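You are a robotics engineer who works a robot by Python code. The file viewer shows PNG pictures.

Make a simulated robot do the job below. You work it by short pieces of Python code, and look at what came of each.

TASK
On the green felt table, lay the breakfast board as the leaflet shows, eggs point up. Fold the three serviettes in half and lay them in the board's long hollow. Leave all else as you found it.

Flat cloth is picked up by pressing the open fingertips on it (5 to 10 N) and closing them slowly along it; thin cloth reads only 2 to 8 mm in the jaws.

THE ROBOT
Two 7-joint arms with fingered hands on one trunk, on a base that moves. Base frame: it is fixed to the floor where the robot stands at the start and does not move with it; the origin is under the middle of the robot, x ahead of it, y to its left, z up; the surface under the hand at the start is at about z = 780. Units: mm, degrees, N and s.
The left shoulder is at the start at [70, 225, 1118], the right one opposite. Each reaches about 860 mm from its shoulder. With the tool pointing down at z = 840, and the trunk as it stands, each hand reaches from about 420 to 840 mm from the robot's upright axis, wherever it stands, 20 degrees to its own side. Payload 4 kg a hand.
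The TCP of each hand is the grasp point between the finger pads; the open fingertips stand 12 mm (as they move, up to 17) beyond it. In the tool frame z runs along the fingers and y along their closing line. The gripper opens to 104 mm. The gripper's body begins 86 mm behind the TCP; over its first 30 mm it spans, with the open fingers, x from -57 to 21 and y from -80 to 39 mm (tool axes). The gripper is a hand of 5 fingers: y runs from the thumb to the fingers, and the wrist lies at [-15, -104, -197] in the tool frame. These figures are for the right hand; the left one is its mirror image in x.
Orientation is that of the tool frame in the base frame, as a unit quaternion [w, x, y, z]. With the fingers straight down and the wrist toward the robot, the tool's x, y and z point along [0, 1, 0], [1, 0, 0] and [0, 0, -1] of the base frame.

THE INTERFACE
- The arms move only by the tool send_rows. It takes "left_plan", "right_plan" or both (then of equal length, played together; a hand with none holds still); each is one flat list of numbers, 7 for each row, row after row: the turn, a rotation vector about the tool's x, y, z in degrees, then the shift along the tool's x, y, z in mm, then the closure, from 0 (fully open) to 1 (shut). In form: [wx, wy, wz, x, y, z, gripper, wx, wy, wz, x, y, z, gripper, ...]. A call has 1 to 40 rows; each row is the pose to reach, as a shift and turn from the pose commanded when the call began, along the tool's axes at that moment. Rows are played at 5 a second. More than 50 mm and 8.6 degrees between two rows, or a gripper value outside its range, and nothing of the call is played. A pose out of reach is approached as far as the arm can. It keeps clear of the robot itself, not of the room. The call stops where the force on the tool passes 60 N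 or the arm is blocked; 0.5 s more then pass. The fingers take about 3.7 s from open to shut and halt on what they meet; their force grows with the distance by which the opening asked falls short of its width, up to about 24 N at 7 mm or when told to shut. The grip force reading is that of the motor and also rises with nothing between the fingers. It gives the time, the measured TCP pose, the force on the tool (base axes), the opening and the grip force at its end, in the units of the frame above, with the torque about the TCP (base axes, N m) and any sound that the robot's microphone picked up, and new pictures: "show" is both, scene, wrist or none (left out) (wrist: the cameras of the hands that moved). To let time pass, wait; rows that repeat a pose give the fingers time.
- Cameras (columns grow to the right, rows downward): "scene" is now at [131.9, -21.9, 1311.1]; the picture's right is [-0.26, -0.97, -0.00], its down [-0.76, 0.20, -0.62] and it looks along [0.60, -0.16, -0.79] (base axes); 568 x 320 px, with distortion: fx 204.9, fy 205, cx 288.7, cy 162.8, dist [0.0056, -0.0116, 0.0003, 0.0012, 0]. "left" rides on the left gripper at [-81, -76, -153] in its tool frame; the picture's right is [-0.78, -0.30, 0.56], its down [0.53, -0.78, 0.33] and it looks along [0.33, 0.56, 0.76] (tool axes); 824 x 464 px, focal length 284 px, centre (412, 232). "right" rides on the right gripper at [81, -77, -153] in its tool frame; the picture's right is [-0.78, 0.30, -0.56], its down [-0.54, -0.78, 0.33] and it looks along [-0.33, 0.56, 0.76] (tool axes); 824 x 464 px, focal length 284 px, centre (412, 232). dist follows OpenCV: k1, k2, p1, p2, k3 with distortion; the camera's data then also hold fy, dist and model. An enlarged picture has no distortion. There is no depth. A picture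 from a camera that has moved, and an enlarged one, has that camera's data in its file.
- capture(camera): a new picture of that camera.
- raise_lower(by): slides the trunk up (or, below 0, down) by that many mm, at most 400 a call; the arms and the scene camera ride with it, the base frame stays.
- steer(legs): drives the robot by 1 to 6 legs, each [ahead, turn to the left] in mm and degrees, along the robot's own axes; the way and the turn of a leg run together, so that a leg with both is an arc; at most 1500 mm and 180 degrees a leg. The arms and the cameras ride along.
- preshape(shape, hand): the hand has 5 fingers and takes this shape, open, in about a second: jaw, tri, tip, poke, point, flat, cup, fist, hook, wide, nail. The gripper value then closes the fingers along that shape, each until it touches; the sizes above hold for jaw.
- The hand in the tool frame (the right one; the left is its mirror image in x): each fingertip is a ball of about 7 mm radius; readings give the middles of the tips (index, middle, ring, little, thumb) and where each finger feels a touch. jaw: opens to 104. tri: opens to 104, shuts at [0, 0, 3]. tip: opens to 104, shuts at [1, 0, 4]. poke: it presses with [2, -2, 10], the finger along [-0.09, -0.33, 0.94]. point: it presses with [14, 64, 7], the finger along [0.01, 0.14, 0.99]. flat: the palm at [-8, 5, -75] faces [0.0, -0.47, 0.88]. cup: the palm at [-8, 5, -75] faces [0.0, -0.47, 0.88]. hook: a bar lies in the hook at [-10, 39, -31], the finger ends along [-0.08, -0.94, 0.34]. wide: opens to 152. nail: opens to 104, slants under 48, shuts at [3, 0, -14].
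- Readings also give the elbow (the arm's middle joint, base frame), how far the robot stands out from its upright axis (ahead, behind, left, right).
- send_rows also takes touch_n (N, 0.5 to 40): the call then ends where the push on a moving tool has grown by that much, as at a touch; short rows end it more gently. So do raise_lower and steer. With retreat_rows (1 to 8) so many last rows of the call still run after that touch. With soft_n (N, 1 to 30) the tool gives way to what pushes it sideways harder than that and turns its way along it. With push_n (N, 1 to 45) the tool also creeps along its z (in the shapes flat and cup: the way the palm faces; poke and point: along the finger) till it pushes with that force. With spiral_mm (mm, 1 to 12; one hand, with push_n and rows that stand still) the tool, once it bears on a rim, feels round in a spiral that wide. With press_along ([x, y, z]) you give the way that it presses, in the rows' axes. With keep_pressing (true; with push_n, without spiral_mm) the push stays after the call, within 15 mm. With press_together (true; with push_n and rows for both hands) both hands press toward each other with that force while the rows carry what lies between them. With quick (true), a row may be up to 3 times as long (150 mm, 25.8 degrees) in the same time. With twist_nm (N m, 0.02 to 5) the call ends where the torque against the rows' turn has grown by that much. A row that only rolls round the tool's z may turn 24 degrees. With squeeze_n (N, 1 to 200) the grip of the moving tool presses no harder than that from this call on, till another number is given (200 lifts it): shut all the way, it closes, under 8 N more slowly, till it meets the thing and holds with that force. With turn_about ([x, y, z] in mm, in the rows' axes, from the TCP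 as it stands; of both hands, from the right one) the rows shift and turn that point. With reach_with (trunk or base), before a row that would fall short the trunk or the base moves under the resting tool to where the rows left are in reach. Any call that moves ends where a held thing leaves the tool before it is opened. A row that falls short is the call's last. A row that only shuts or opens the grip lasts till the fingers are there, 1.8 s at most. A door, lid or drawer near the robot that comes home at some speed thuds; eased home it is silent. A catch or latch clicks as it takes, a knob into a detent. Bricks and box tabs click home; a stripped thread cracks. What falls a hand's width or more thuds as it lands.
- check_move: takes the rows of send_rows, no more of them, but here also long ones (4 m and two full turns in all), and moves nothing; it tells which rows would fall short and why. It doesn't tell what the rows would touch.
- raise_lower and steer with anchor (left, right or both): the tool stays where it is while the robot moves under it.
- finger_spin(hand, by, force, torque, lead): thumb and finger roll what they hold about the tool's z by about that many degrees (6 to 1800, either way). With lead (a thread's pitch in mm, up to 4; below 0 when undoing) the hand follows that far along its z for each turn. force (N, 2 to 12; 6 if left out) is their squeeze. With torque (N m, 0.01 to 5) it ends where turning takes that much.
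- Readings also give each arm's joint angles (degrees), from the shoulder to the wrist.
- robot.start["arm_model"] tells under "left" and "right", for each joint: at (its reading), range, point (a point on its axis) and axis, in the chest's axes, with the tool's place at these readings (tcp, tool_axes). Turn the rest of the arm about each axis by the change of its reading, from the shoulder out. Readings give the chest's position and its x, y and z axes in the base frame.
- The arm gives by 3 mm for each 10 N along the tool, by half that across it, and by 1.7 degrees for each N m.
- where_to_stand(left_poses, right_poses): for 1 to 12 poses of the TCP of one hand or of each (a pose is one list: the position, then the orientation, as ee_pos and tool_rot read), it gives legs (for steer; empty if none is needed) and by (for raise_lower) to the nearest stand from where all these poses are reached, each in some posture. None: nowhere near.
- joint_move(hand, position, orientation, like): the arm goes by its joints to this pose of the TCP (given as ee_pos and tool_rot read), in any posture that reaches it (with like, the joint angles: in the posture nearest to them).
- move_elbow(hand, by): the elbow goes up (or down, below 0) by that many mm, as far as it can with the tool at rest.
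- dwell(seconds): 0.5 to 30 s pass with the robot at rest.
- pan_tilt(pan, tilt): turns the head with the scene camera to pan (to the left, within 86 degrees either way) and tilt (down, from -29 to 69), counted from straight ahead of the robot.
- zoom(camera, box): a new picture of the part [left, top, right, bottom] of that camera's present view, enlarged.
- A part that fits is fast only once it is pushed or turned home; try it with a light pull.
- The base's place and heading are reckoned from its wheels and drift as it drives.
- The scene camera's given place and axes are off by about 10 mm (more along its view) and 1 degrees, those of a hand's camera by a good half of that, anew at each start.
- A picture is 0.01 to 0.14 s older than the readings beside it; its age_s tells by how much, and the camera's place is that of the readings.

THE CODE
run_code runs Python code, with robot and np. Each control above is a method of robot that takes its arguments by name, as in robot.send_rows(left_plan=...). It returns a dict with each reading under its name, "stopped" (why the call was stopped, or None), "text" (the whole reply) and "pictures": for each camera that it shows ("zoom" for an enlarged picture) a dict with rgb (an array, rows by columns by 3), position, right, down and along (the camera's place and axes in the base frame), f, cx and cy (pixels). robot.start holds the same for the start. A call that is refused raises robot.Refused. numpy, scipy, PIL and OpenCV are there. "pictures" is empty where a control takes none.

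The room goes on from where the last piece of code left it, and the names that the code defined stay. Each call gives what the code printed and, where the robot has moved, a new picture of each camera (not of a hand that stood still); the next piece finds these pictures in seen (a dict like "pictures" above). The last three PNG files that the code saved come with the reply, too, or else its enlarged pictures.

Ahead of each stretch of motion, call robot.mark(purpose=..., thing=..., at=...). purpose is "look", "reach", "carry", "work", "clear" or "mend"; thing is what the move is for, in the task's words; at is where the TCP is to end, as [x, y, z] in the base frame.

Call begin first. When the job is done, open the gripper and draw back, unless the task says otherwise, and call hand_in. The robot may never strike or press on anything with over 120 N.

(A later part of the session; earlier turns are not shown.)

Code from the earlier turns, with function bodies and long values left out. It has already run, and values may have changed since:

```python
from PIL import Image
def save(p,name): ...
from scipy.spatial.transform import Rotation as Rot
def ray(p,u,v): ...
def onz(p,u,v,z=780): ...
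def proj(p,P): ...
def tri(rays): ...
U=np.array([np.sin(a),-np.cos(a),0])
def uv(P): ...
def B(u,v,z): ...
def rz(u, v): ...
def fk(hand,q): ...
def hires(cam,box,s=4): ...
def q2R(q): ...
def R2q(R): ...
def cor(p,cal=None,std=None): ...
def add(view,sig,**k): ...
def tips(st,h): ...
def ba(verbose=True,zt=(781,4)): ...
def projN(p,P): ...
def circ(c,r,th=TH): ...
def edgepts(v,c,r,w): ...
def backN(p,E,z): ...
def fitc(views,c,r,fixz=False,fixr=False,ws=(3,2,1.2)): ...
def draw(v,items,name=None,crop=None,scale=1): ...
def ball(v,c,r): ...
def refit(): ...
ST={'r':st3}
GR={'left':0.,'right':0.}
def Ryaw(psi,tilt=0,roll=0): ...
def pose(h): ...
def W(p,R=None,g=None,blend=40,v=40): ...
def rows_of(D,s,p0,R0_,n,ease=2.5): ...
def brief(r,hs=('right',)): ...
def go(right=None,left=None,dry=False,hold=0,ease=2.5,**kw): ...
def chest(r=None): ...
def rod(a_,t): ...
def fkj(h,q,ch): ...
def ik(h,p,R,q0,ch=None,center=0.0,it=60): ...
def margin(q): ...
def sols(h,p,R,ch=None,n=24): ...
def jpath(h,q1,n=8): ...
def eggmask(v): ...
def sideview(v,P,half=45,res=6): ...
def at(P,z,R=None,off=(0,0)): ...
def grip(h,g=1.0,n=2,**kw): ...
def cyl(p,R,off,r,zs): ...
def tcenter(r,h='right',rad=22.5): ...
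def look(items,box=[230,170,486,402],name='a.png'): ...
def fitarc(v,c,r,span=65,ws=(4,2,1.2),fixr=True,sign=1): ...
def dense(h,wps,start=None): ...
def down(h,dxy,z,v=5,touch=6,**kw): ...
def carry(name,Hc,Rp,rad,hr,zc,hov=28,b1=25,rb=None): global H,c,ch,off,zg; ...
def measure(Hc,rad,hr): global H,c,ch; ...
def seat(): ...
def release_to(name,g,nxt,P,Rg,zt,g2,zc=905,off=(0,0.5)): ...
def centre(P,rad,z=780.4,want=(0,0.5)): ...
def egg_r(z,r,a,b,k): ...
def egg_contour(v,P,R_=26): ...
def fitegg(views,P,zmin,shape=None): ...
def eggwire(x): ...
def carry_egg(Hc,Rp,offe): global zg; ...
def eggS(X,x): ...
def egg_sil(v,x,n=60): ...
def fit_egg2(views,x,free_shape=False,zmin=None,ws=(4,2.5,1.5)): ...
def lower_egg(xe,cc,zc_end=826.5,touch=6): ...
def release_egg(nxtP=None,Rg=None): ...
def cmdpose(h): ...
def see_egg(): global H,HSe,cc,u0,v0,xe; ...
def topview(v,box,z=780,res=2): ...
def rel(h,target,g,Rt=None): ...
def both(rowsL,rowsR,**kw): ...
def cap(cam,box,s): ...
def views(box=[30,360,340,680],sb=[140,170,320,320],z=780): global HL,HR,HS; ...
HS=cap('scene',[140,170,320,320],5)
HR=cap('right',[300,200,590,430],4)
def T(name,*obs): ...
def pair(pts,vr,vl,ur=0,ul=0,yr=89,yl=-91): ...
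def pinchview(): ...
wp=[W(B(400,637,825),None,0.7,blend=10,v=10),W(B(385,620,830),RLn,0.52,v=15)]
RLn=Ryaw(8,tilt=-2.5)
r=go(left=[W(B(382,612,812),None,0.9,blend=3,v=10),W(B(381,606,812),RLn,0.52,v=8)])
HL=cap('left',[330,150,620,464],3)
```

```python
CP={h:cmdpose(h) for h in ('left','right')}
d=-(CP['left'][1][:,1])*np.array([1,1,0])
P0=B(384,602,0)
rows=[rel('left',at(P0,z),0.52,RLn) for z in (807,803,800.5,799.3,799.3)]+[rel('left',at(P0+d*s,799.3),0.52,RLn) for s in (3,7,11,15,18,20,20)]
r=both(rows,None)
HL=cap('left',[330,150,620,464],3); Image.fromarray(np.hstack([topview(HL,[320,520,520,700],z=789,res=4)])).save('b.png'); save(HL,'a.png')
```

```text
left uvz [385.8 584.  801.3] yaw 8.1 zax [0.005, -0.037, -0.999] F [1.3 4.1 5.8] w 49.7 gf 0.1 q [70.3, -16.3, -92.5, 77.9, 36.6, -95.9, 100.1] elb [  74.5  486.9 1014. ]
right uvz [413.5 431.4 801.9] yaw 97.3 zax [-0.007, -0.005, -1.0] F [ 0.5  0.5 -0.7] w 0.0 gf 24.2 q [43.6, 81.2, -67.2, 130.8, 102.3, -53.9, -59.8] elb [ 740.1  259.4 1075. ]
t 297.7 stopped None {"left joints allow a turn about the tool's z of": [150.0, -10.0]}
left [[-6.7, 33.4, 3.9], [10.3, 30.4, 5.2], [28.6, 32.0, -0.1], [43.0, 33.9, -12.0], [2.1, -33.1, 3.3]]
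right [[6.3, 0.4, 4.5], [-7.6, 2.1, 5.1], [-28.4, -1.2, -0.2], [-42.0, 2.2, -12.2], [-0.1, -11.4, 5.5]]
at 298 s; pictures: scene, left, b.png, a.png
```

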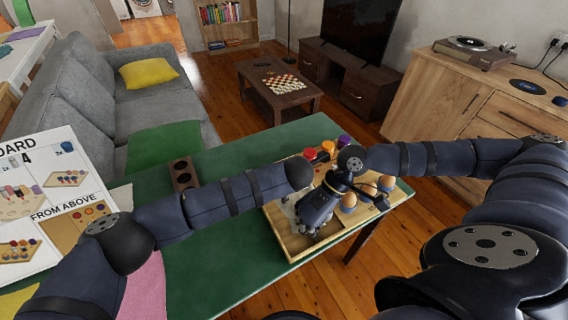

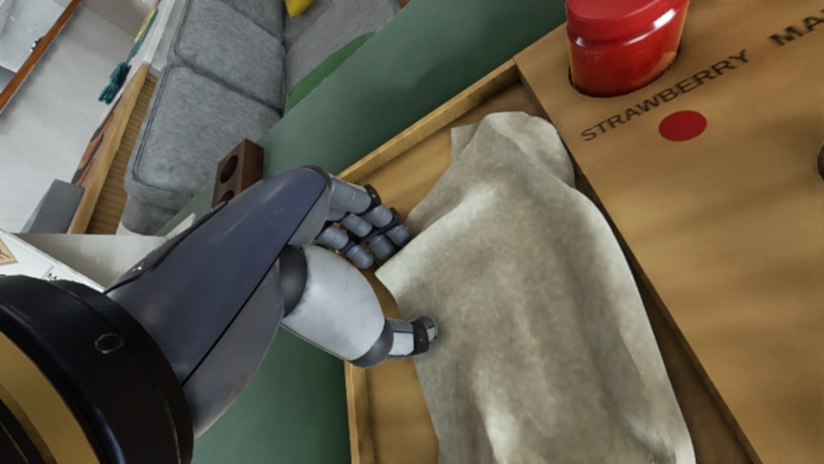

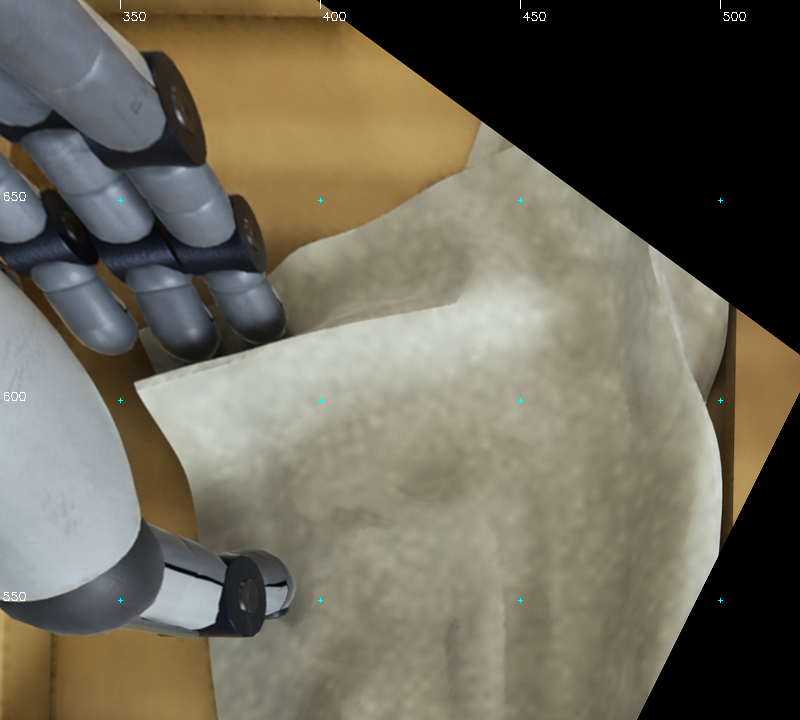

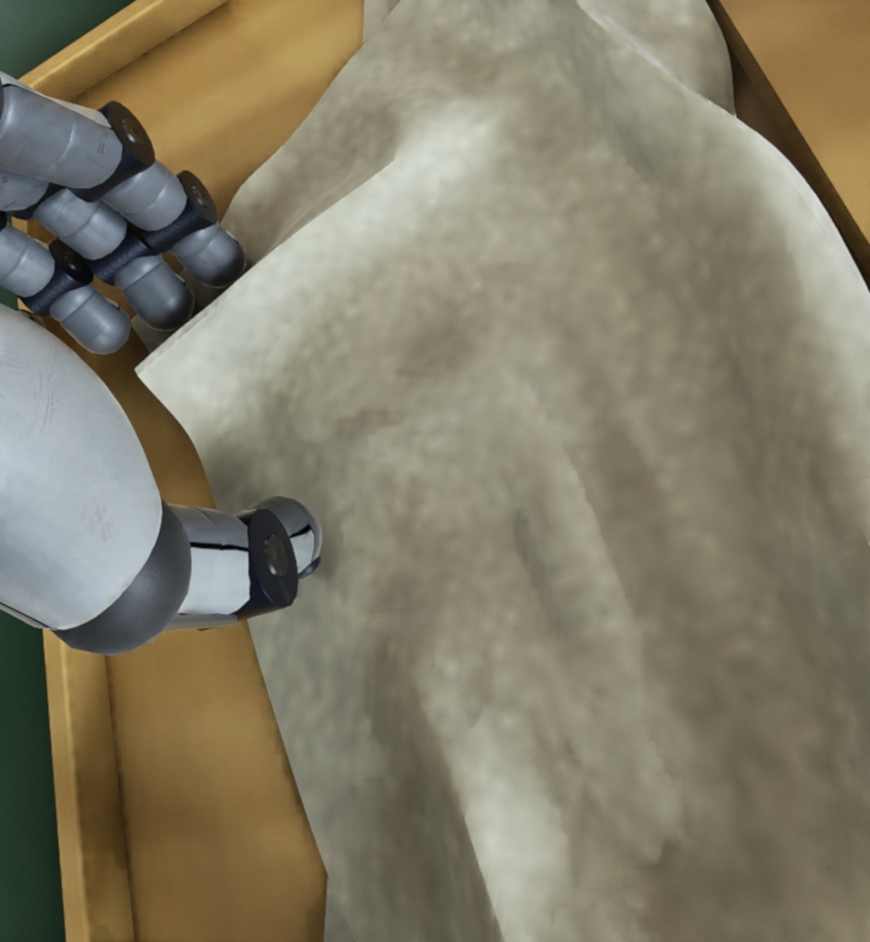

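```python
CP={h:cmdpose(h) for h in ('left','right')}
P1=CP['left'][0]; Rt=Ryaw(8,tilt=-1)
rows=[rel('left',at(P1-d*19*k/8,800.3),0.52+0.36*k/8,Rt) for k in range(1,9)]+[rel('left',at(P1-d*19,800.3),1.0,Rt)]*2
r=both(rows,None)
pinchview()
```

```text
left uvz [384.1 600.8 800.1] yaw 8.0 zax [0.006, -0.016, -1.0] F [1.3 1.4 2.2] w 5.5 gf 24.1 q [70.6, -16.0, -92.5, 75.9, 35.6, -94.0, 98.8] elb [  72.3  487.3 1015. ]
right uvz [413.5 431.5 802. ] yaw 97.3 zax [-0.007, -0.005, -1.0] F [ 0.5  0.5 -0.6] w 0.0 gf 24.4 q [43.6, 81.2, -67.2, 130.8, 102.3, -53.9, -59.8] elb [ 740.1  259.4 1075. ]
t 300.8 stopped None {'left_mean force': [0.88, -1.63, 2.25], 'right_mean force': [0.48, -0.57, -0.59], "left joints allow a turn about the tool's z of": [140.0, -10.0]}
left [[-1.9, 8.9, 3.3], [9.6, 7.7, 1.8], [27.1, 4.0, 0.0], [43.3, 5.7, -11.7], [0.5, -3.5, -0.6]]
right [[6.3, 0.4, 4.5], [-7.6, 2.1, 5.1], [-28.4, -1.2, -0.2], [-42.0, 2.2, -12.2], [-0.1, -11.4, 5.5]]
at 302 s; pictures: scene, left, a.png
```

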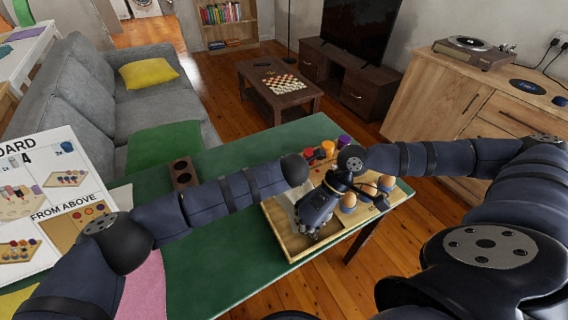

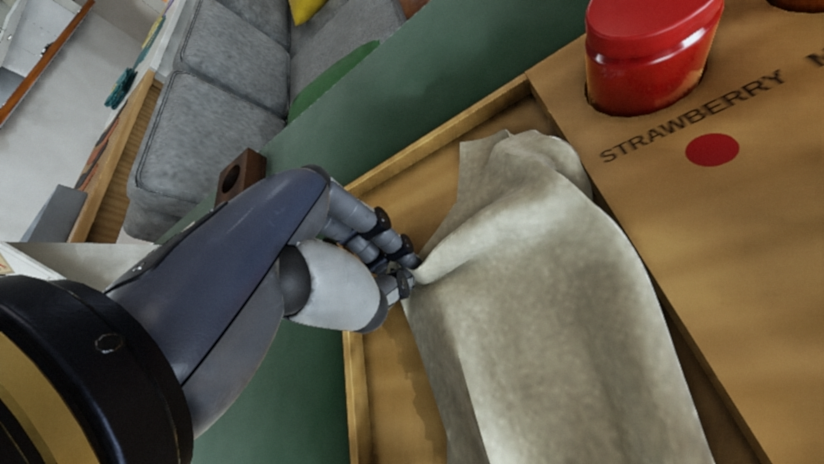

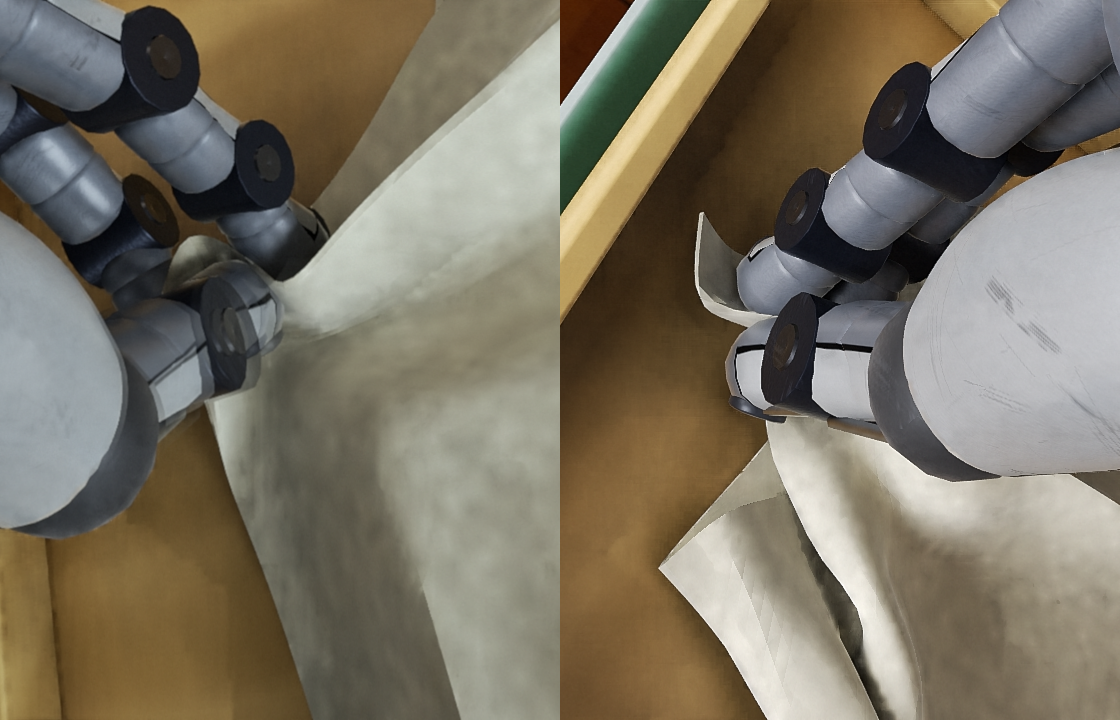

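```python
def Rv(a): return Rot.from_rotvec(np.radians(a)*np.cross([0,0,-1.],U)).as_matrix()   # a>0: fingers point to the right (+u)
robot.mark(purpose='mend',thing='white serviette',at=list(B(385,445,1055)))
wr=[W(B(410,436,860),None,None,blend=30,v=12),W(B(385,445,1055),Ryaw(92),v=22)]
wl=[W(B(392,608,860),None,None,blend=30,v=12),W(B(385,620,1055),Ryaw(-5),v=22)]
r=go(right=wr,left=wl,squeeze_n=14)
print(r['left_fingertips'],r['right_fingertips'])
```

```text
right uvz [ 385.7  445.1 1054.7] yaw 91.9 zax [-0.003, 0.006, -1.0] F [-0.4  2.  -1.9] w 0.0 gf 14.0 q [76.2, 71.8, -44.3, 130.9, 126.2, -83.7, -25.7] elb [ 725.2  322.7 1105. ]
left uvz [ 384.8  620.8 1055.3] yaw -5.1 zax [0.003, -0.003, -1.0] F [ 0.4 -1.5  1.6] w 0.0 gf 14.3 q [109.5, -12.1, -86.4, 76.6, 72.1, -89.2, 82.9] elb [  50.9  494.  1226. ]
t 306.4 stopped None {"left joints allow a turn about the tool's z of": [120.0, -20.0], "right joints allow a turn about the tool's z of": [40.0, -40.0]}
[[-6.3, 9.4, 4.9], [11.9, 4.9, 4.2], [27.5, -0.2, 0.1], [42.3, 1.7, -11.9], [-0.4, -0.7, 0.6]] [[2.9, 2.0, 4.6], [-10.9, 2.8, 6.0], [-29.2, 0.0, -0.2], [-42.0, 2.2, -12.2], [-1.8, -8.3, 5.1]]
at 307 s; pictures: scene, right, left
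```

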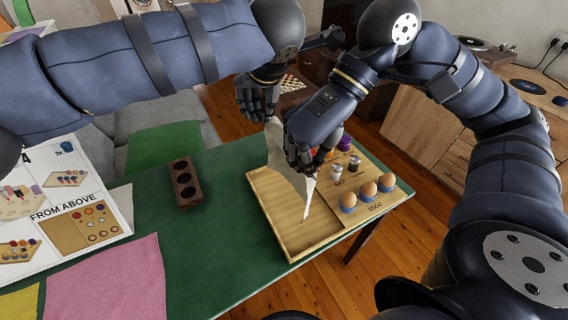

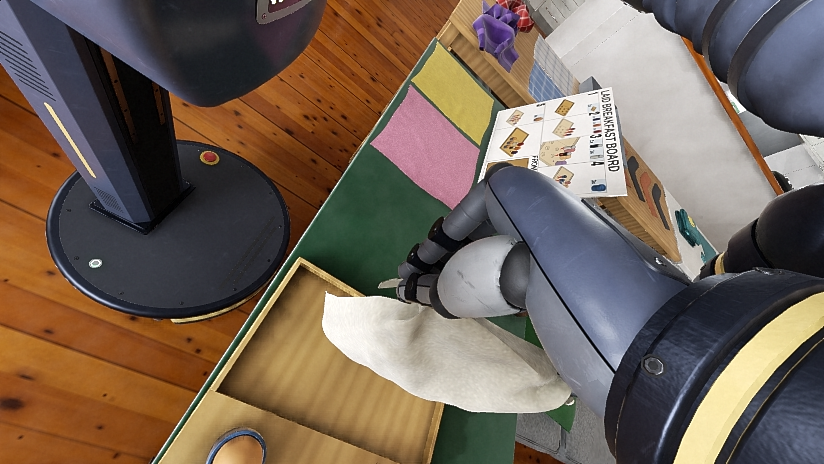

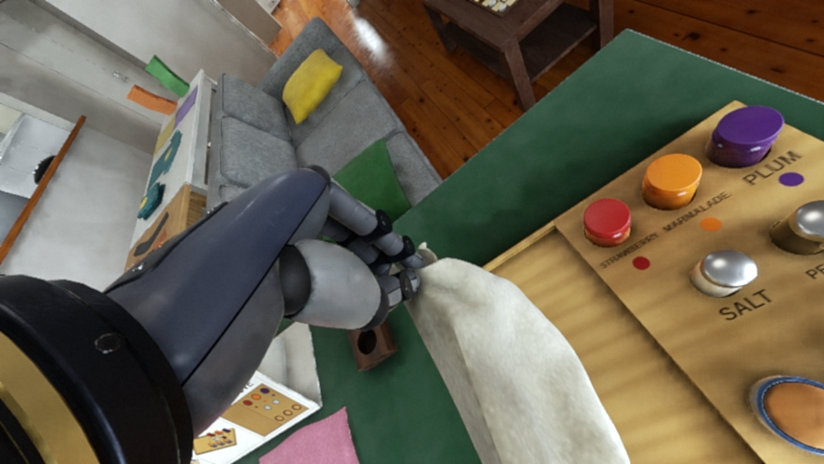

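```python
HS=cap('scene',[240,100,340,240],7); HR=cap('right',[300,250,600,440],4); HL=cap('left',[380,220,660,464],3)
save(HS,'a.png');save(HR,'b.png');save(HL,'c.png')
```

```text
at 308 s; pictures: a.png, b.png, c.png
```

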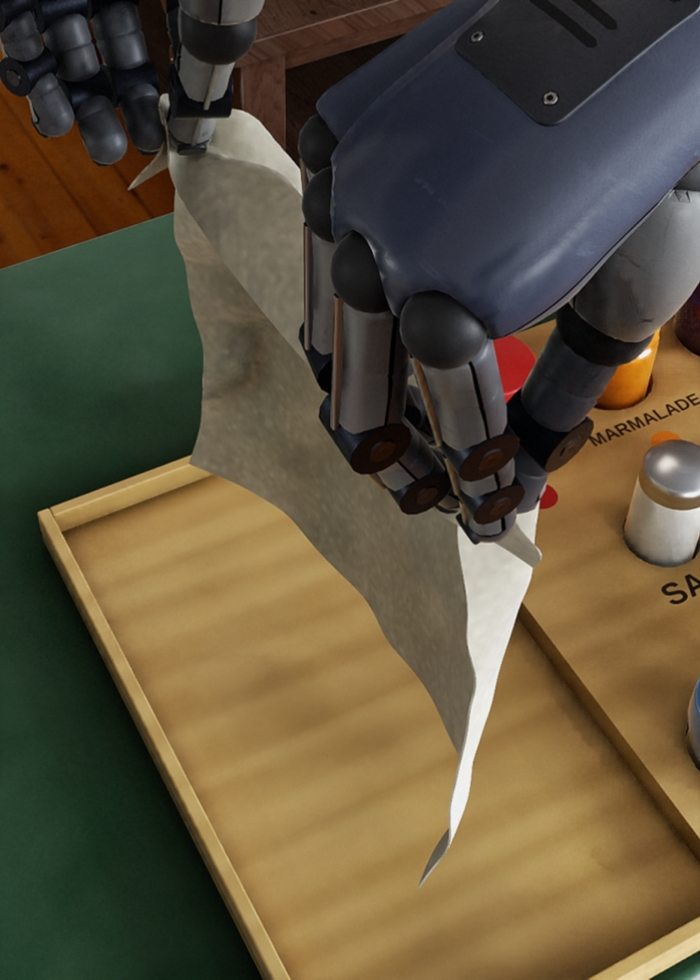

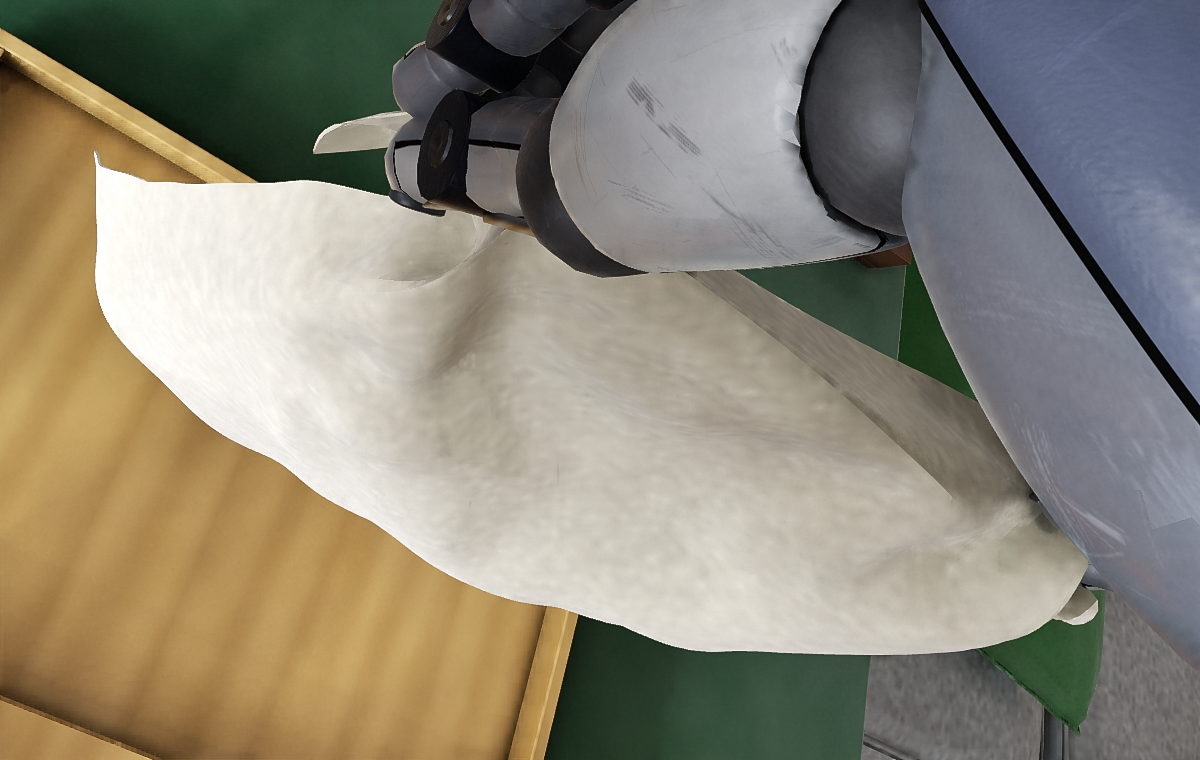

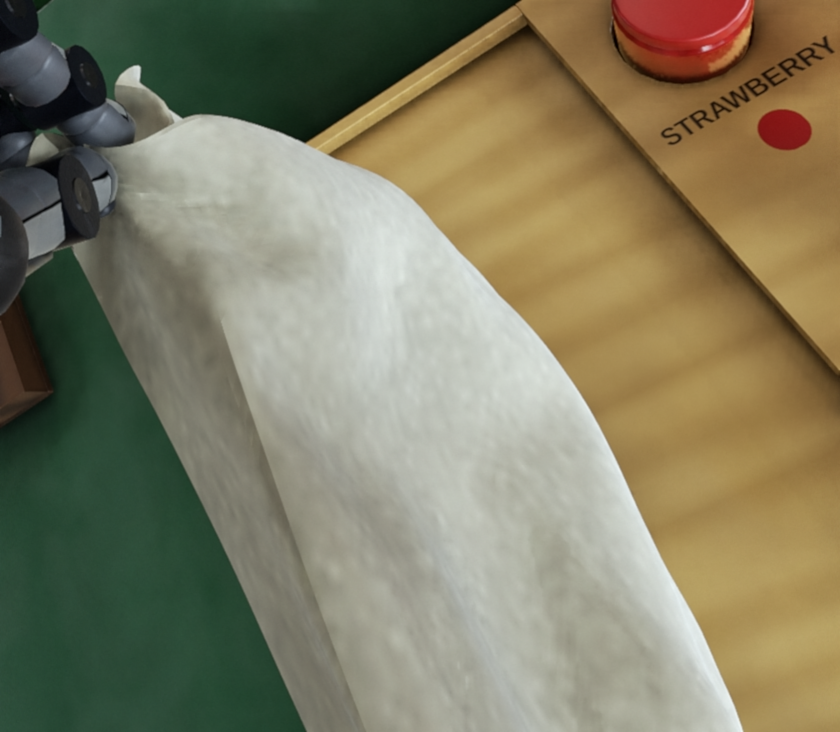

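```python
Pn=T('nearB',(HS,420,886),(HR,96,152))
T('nearA',(HS,541,556),(HR,314,153))
for z in (800,810,820,830): print(z,'farB',uv(onz(cor(HS),191,463,z)),[uv(onz(cor(HS),*p,z))[:2] for p in ((280,512),(355,592),(415,670),(460,755))],'R',[uv(onz(cor(HR),*p,z))[:2] for p in ((100,300),(270,457),(450,575),(620,625))])
T('farA',(HS,129,189),(HL,135,66))
```

```text
nearB [367.7 431.  877.4] [0.2 0.2]
nearA [ 396.   435.1 1031.9] [0.5 0.5]
800 farB [405.8 699.1 800. ] [array([429.6, 651.2]), array([437.8, 593.7]), array([440.1, 545.2]), array([434.9, 500.8])] R [array([388.1, 471.4]), array([409.1, 552.7]), array([418.7, 639.6]), array([408.8, 724.7])]
810 farB [402.5 690.8 810. ] [array([425.9, 643.9]), array([433.9, 587.5]), array([436.1, 539.9]), array([431.1, 496.3])] R [array([390. , 468.9]), array([410.5, 548.1]), array([419.9, 632.9]), array([410.2, 716. ])]
820 farB [399.2 682.5 820. ] [array([422.2, 636.5]), array([430. , 581.2]), array([432.2, 534.5]), array([427.3, 491.8])] R [array([391.9, 466.4]), array([411.9, 543.6]), array([421. , 626.3]), array([411.7, 707.2])]
830 farB [396.  674.3 830. ] [array([418.5, 629.1]), array([426.2, 575. ]), array([428.3, 529.2]), array([423.5, 487.3])] R [array([393.8, 463.8]), array([413.3, 539.1]), array([422.2, 619.6]), array([413.1, 698.5])]
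farA [384.9 683.5 983.3] [1.1 1.1]
at 308 s; pictures: none, as the robot has not moved
```

```python
def edge3d(vA,ptsA,vB,polyB,zr=(780,1000)):
    polyB=np.array(polyB,float); t=np.linspace(0,1,20)[:,None]; Pb=np.vstack([a+(b-a)*t for a,b in zip(polyB[:-1],polyB[1:])])
    for p_ in ptsA:
        zs=np.arange(*zr,0.5); o,d_=ray(cor(vA),*p_); X=o+d_*((zs-o[2])/d_[2])[:,None]; Q=projN(cor(vB),X)
        dist=np.linalg.norm(Q[:,None]-Pb[None],axis=-1).min(1); j=dist.argmin(); print(p_,uv(X[j]),round(dist[j],1))
edge3d(HS,[(191,463),(240,485),(280,512),(320,553),(355,592),(385,635),(415,670),(440,715),(460,755)],HR,[(96,160),(96,280),(110,325),(160,380),(215,430),(270,457),(320,495),(375,522),(450,575),(510,598),(560,607),(620,625),(690,650),(800,652),(950,650),(1040,630),(1085,565)],zr=(800,920))
print(proj(cor(HR),B(390,660,848)),proj(cor(HL),B(390,660,848)))
for z in (820,830,840,850,860,870,880): print(z,uv(onz(cor(HS),191,463,z)),proj(cor(HR),onz(cor(HS),191,463,z)))
```

```text
(191, 463) [405.8 699.1 800. ] 16.9
(240, 485) [417.1 667.8 809.5] 0.5
(280, 512) [420.9 633.9 823.5] 0.1
(320, 553) [420.2 595.3 837.5] 2.1
(355, 592) [419.4 564.  847.5] 0.5
(385, 635) [417.7 537.2 852. ] 1.2
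(415, 670) [417.4 514.2 858. ] 1.5
(440, 715) [414.1 491.2 861. ] 0.5
(460, 755) [409.5 470.9 866.5] 1.5
[591.1 524.8] [324.3 195. ]
820 [399.2 682.5 820. ] [581.  566.6]
830 [396.  674.3 830. ] [584.  552.1]
840 [392.7 666.  840. ] [587.2 537. ]
850 [389.5 657.7 850. ] [590.5 521.3]
860 [386.2 649.4 860. ] [593.9 504.9]
870 [382.9 641.2 870. ] [597.5 487.7]
880 [379.7 632.9 880. ] [601.2 469.9]
at 308 s; pictures: none, as the robot has not moved
```

```python
robot.mark(purpose='work',thing='white serviette',at=list(B(450,450,878)))
wr=[W(B(315,450,990),Ryaw(90),None,blend=25,v=16),W(B(400,450,895),Rv(5)@Ryaw(90),None,blend=20,v=14),W(B(450,450,880),Rv(10)@Ryaw(90),None,v=12)]
wl=[W(B(315,627,1010),Ryaw(-10),None,blend=25,v=16),W(B(400,627,917),Rv(5)@Ryaw(-20),None,blend=20,v=14),W(B(450,627,903),Rv(10)@Ryaw(-25),None,v=12)]
r=go(right=wr,left=wl)
def views2(box=[290,380,530,720],z=789,sb=[220,110,400,285],res=2.2):
    global HS,HR,HL
    HS=cap('scene',sb,5); save(HS,'a.png')
    HR=cap('right',[150,60,620,464],2); HL=cap('left',[250,60,824,464],2)
    Image.fromarray(np.hstack([topview(v,box,z=z,res=res) for v in (HS,HR,HL)])).save('b.png')
views2()
```

```text
right uvz [449.5 451.1 880.1] yaw 90.0 zax [0.167, 0.002, -0.986] F [ 0.2  4.8 -2.1] w 0.0 gf 14.3 q [54.7, 84.6, -59.7, 134.4, 102.9, -68.1, -43.8] elb [ 744.3  251.2 1101. ]
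left uvz [450.9 626.6 902. ] yaw -24.8 zax [0.174, -0.005, -0.985] F [ 1.3 -4.6  0.2] w 0.0 gf 13.9 q [85.2, -11.9, -91.0, 77.6, 49.6, -65.3, 75.0] elb [  49.4  511.2 1094. ]
t 312.9 stopped None {"left joints allow a turn about the tool's z of": [90.0, -30.0], "right joints allow a turn about the tool's z of": [20.0, -60.0]}
at 313 s; pictures: scene, right, left, a.png, b.png
```

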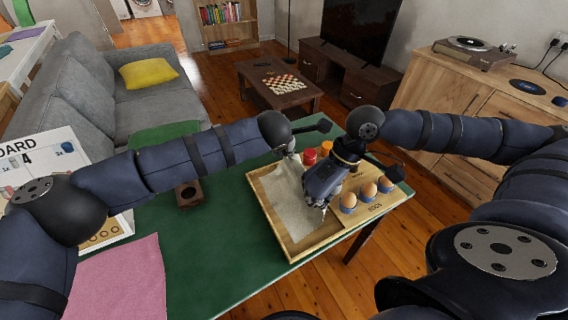

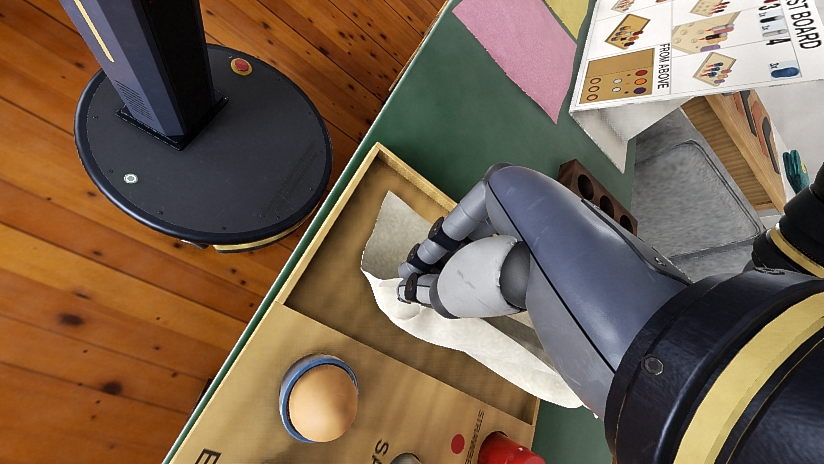

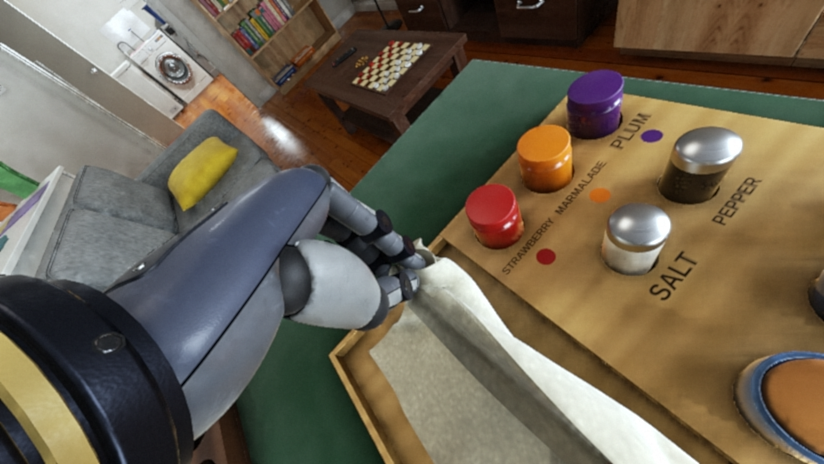

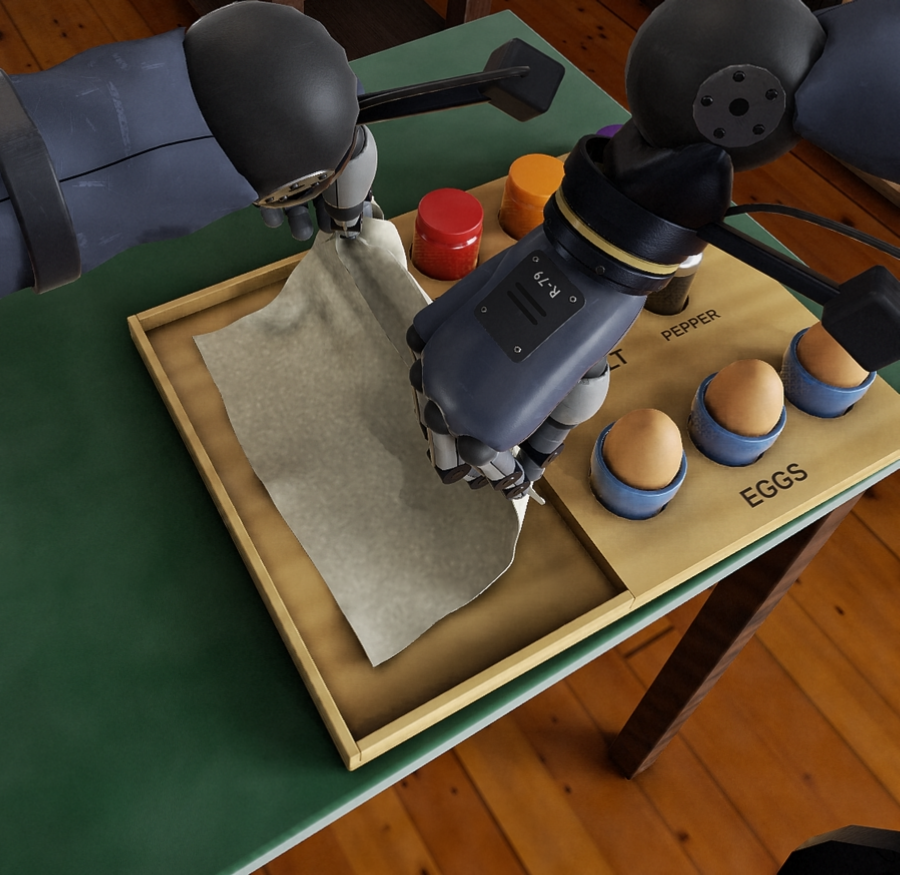

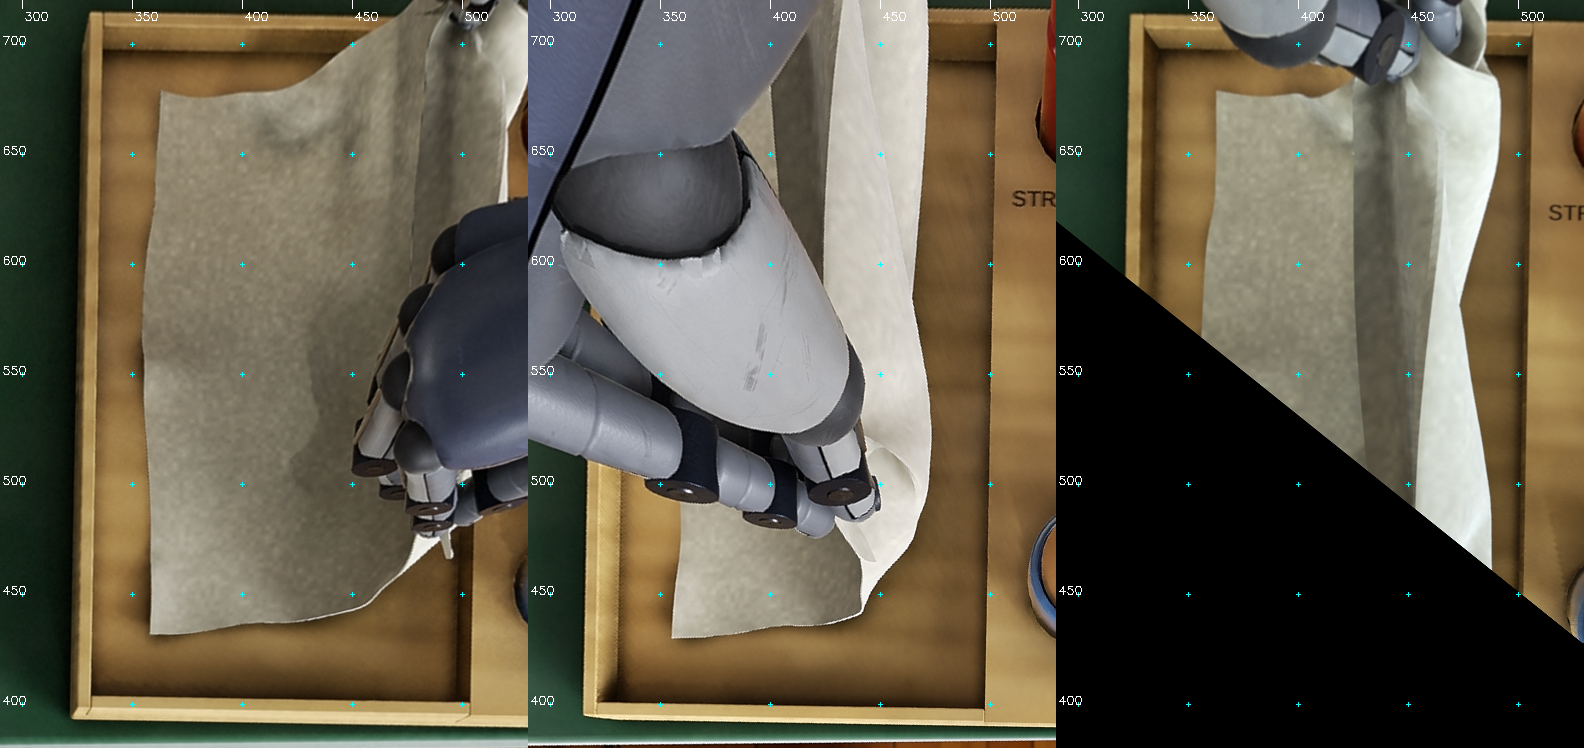

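```python
robot.mark(purpose='work',thing='white serviette',at=list(B(423,453,812)))
wr=[W(B(445,453,840),Rv(5)@Ryaw(90),None,blend=15,v=10),W(B(423,453,812),Ryaw(90),None,v=10)]
wl=[W(B(436,625,852),Rv(5)@Ryaw(-12),None,blend=20,v=12),W(B(394,624,814),Ryaw(0),None,v=12)]
r=go(right=wr,left=wl)
views2()
```

```text
right uvz [423.  453.8 811.8] yaw 90.2 zax [0.006, 0.001, -1.0] F [ 0.6  1.8 -0.7] w 0.0 gf 13.6 q [45.2, 82.3, -66.1, 129.6, 102.0, -52.4, -54.3] elb [ 741.1  255.5 1081.1]
left uvz [394.7 623.7 814. ] yaw -0.1 zax [-0.003, -0.0, -1.0] F [ 1.5 -0.1  1.4] w 0.0 gf 14.2 q [74.3, -15.8, -93.1, 73.4, 38.1, -87.0, 90.8] elb [  71.5  494.3 1032.9]
t 315.8 stopped None {"left joints allow a turn about the tool's z of": [120.0, -10.0], "right joints allow a turn about the tool's z of": [40.0, -50.0]}
at 316 s; pictures: scene, right, left, a.png, b.png
```

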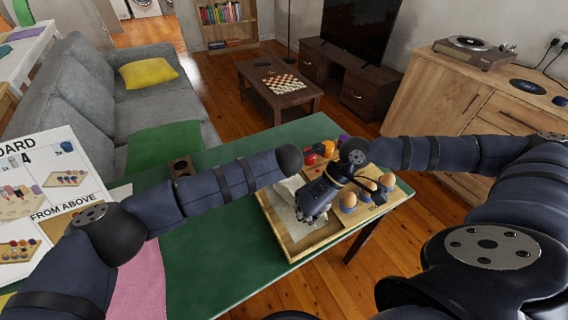

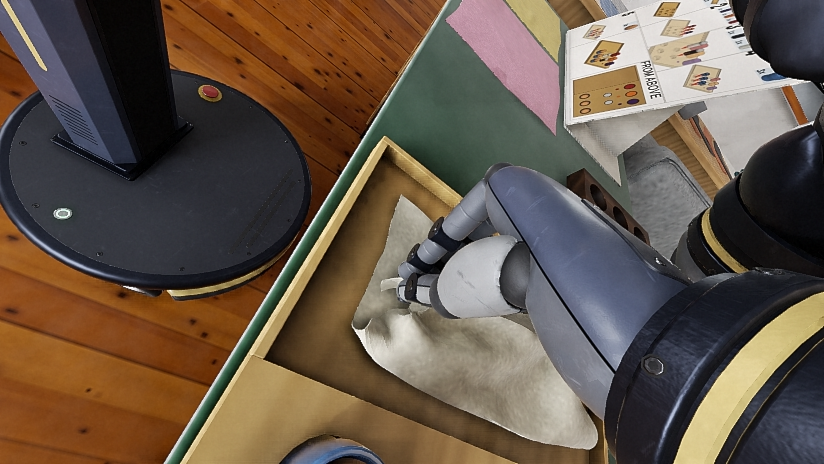

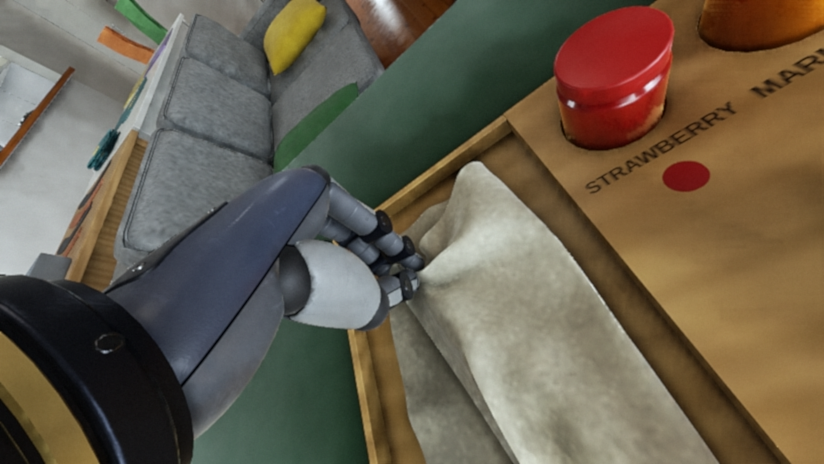

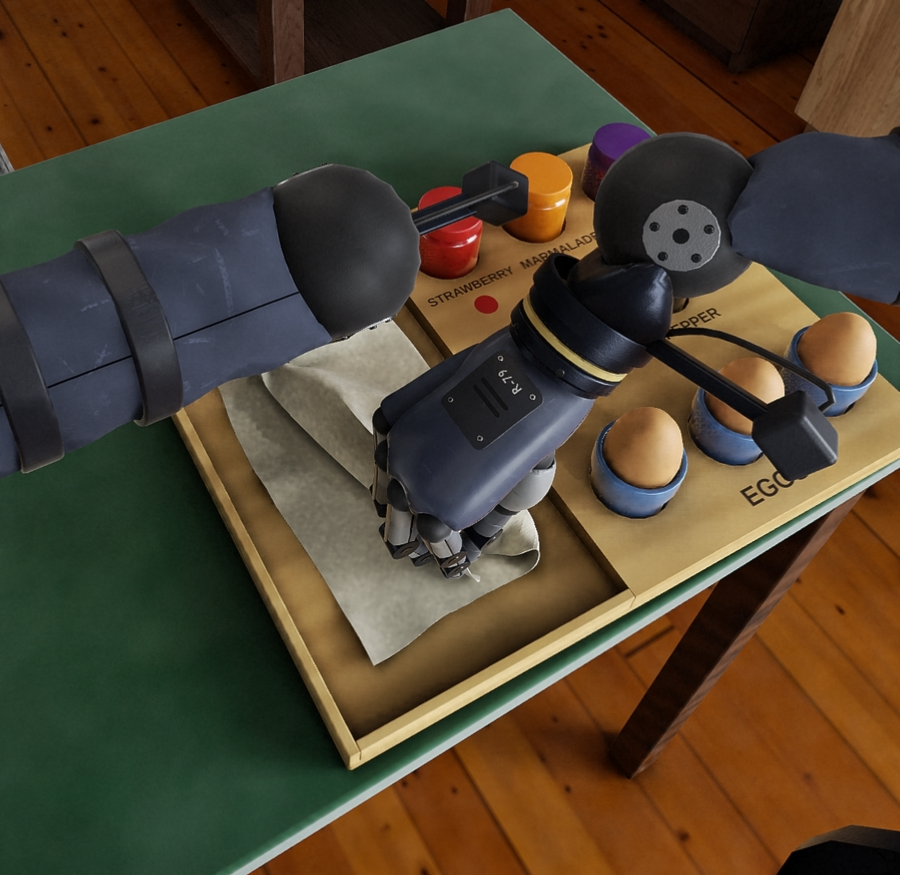

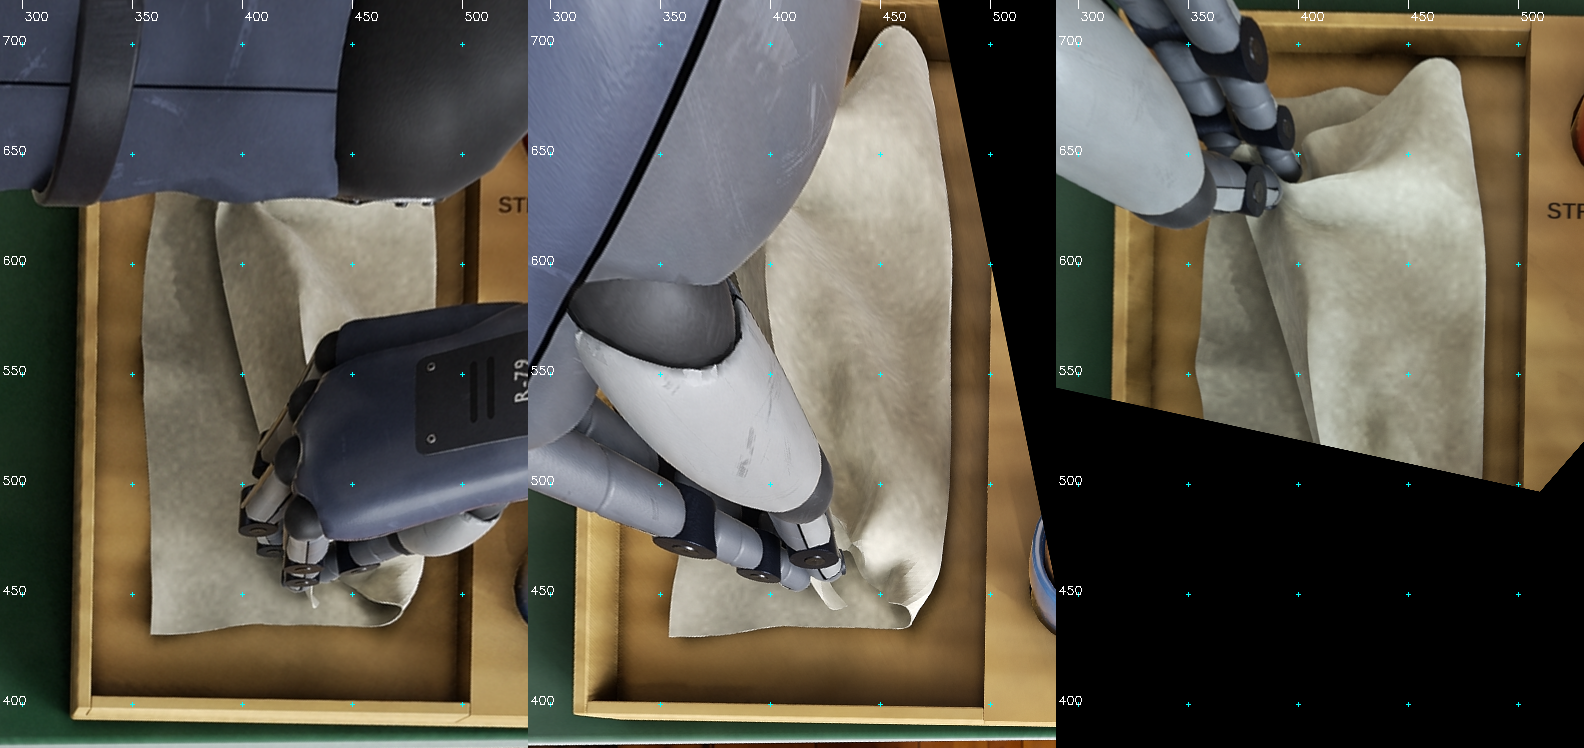

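```python
views2()
brief(ST['r'],('left','right'))
print(ST['r']['text'][:3000])
```

```text
left uvz [394.7 623.7 814. ] yaw -0.1 zax [-0.003, -0.0, -1.0] F [ 1.5 -0.1  1.4] w 0.0 gf 14.2 q [74.3, -15.8, -93.1, 73.4, 38.1, -87.0, 90.8] elb [  71.5  494.3 1032.9]
right uvz [423.  453.8 811.8] yaw 90.2 zax [0.006, 0.001, -1.0] F [ 0.6  1.8 -0.7] w 0.0 gf 13.6 q [45.2, 82.3, -66.1, 129.6, 102.0, -52.4, -54.3] elb [ 741.1  255.5 1081.1]
t 315.8 stopped None {"left joints allow a turn about the tool's z of": [120.0, -10.0], "right joints allow a turn about the tool's z of": [40.0, -50.0]}
time_s: 315.8
left_ee_pos: [500.3, -542.7, 814.0]
left_tool_rot: [-0.001, 0.794, 0.608, 0.001]
left_wrist_force: [-0.5, -1.4, 1.4]
left_ft_torque: [0.3, 0.33, 0.32]
left_gripper_width: 0.0
left_gripper_force: 14.2
left_shape: jaw
left_fingertips: [[-8.1, 7.9, 5.2], [11.9, 4.9, 4.2], [27.5, -0.2, 0.1], [42.3, 1.7, -11.9], [-0.2, -1.6, 1.0]]
left_joint angles: [74.3, -15.8, -93.1, 73.4, 38.1, -87.0, 90.8]
left_elbow: [459.0, -197.0, 1032.9]
right_ee_pos: [328.9, -526.0, 811.8]
right_tool_rot: [0.0, 0.129, 0.992, -0.003]
right_wrist_force: [1.6, -1.0, -0.7]
right_ft_torque: [0.1, -0.23, -0.04]
right_gripper_width: 0.0
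right_gripper_force: 13.6
right_shape: jaw
right_fingertips: [[3.0, 2.4, 3.3], [-10.9, 2.8, 6.0], [-29.2, 0.0, -0.2], [-42.0, 2.2, -12.2], [-1.8, -8.3, 5.1]]
right_joint angles: [45.2, 82.3, -66.1, 129.6, 102.0, -52.4, -54.3]
right_elbow: [55.0, -782.0, 1081.1]
left joints allow a turn about the tool's z of: [120.0, -10.0]
right joints allow a turn about the tool's z of: [40.0, -50.0]
trunk travel left (down, up): [-614.0, 326.0]
robot x, y, heading: [72.7, -219.9, -13.7]
stands out: [540.0, 270.0, 310.0, 620.0]
chest position: [71.9, -220.5, 1119.0]
chest axes: [[0.9704, -0.2414, -0.0002], [0.2414, 0.9704, 0.0002], [0.0001, -0.0002, 1.0]]
head pan, tilt: [-30.0, 48.0]
at 316 s; pictures: a.png, b.png
```

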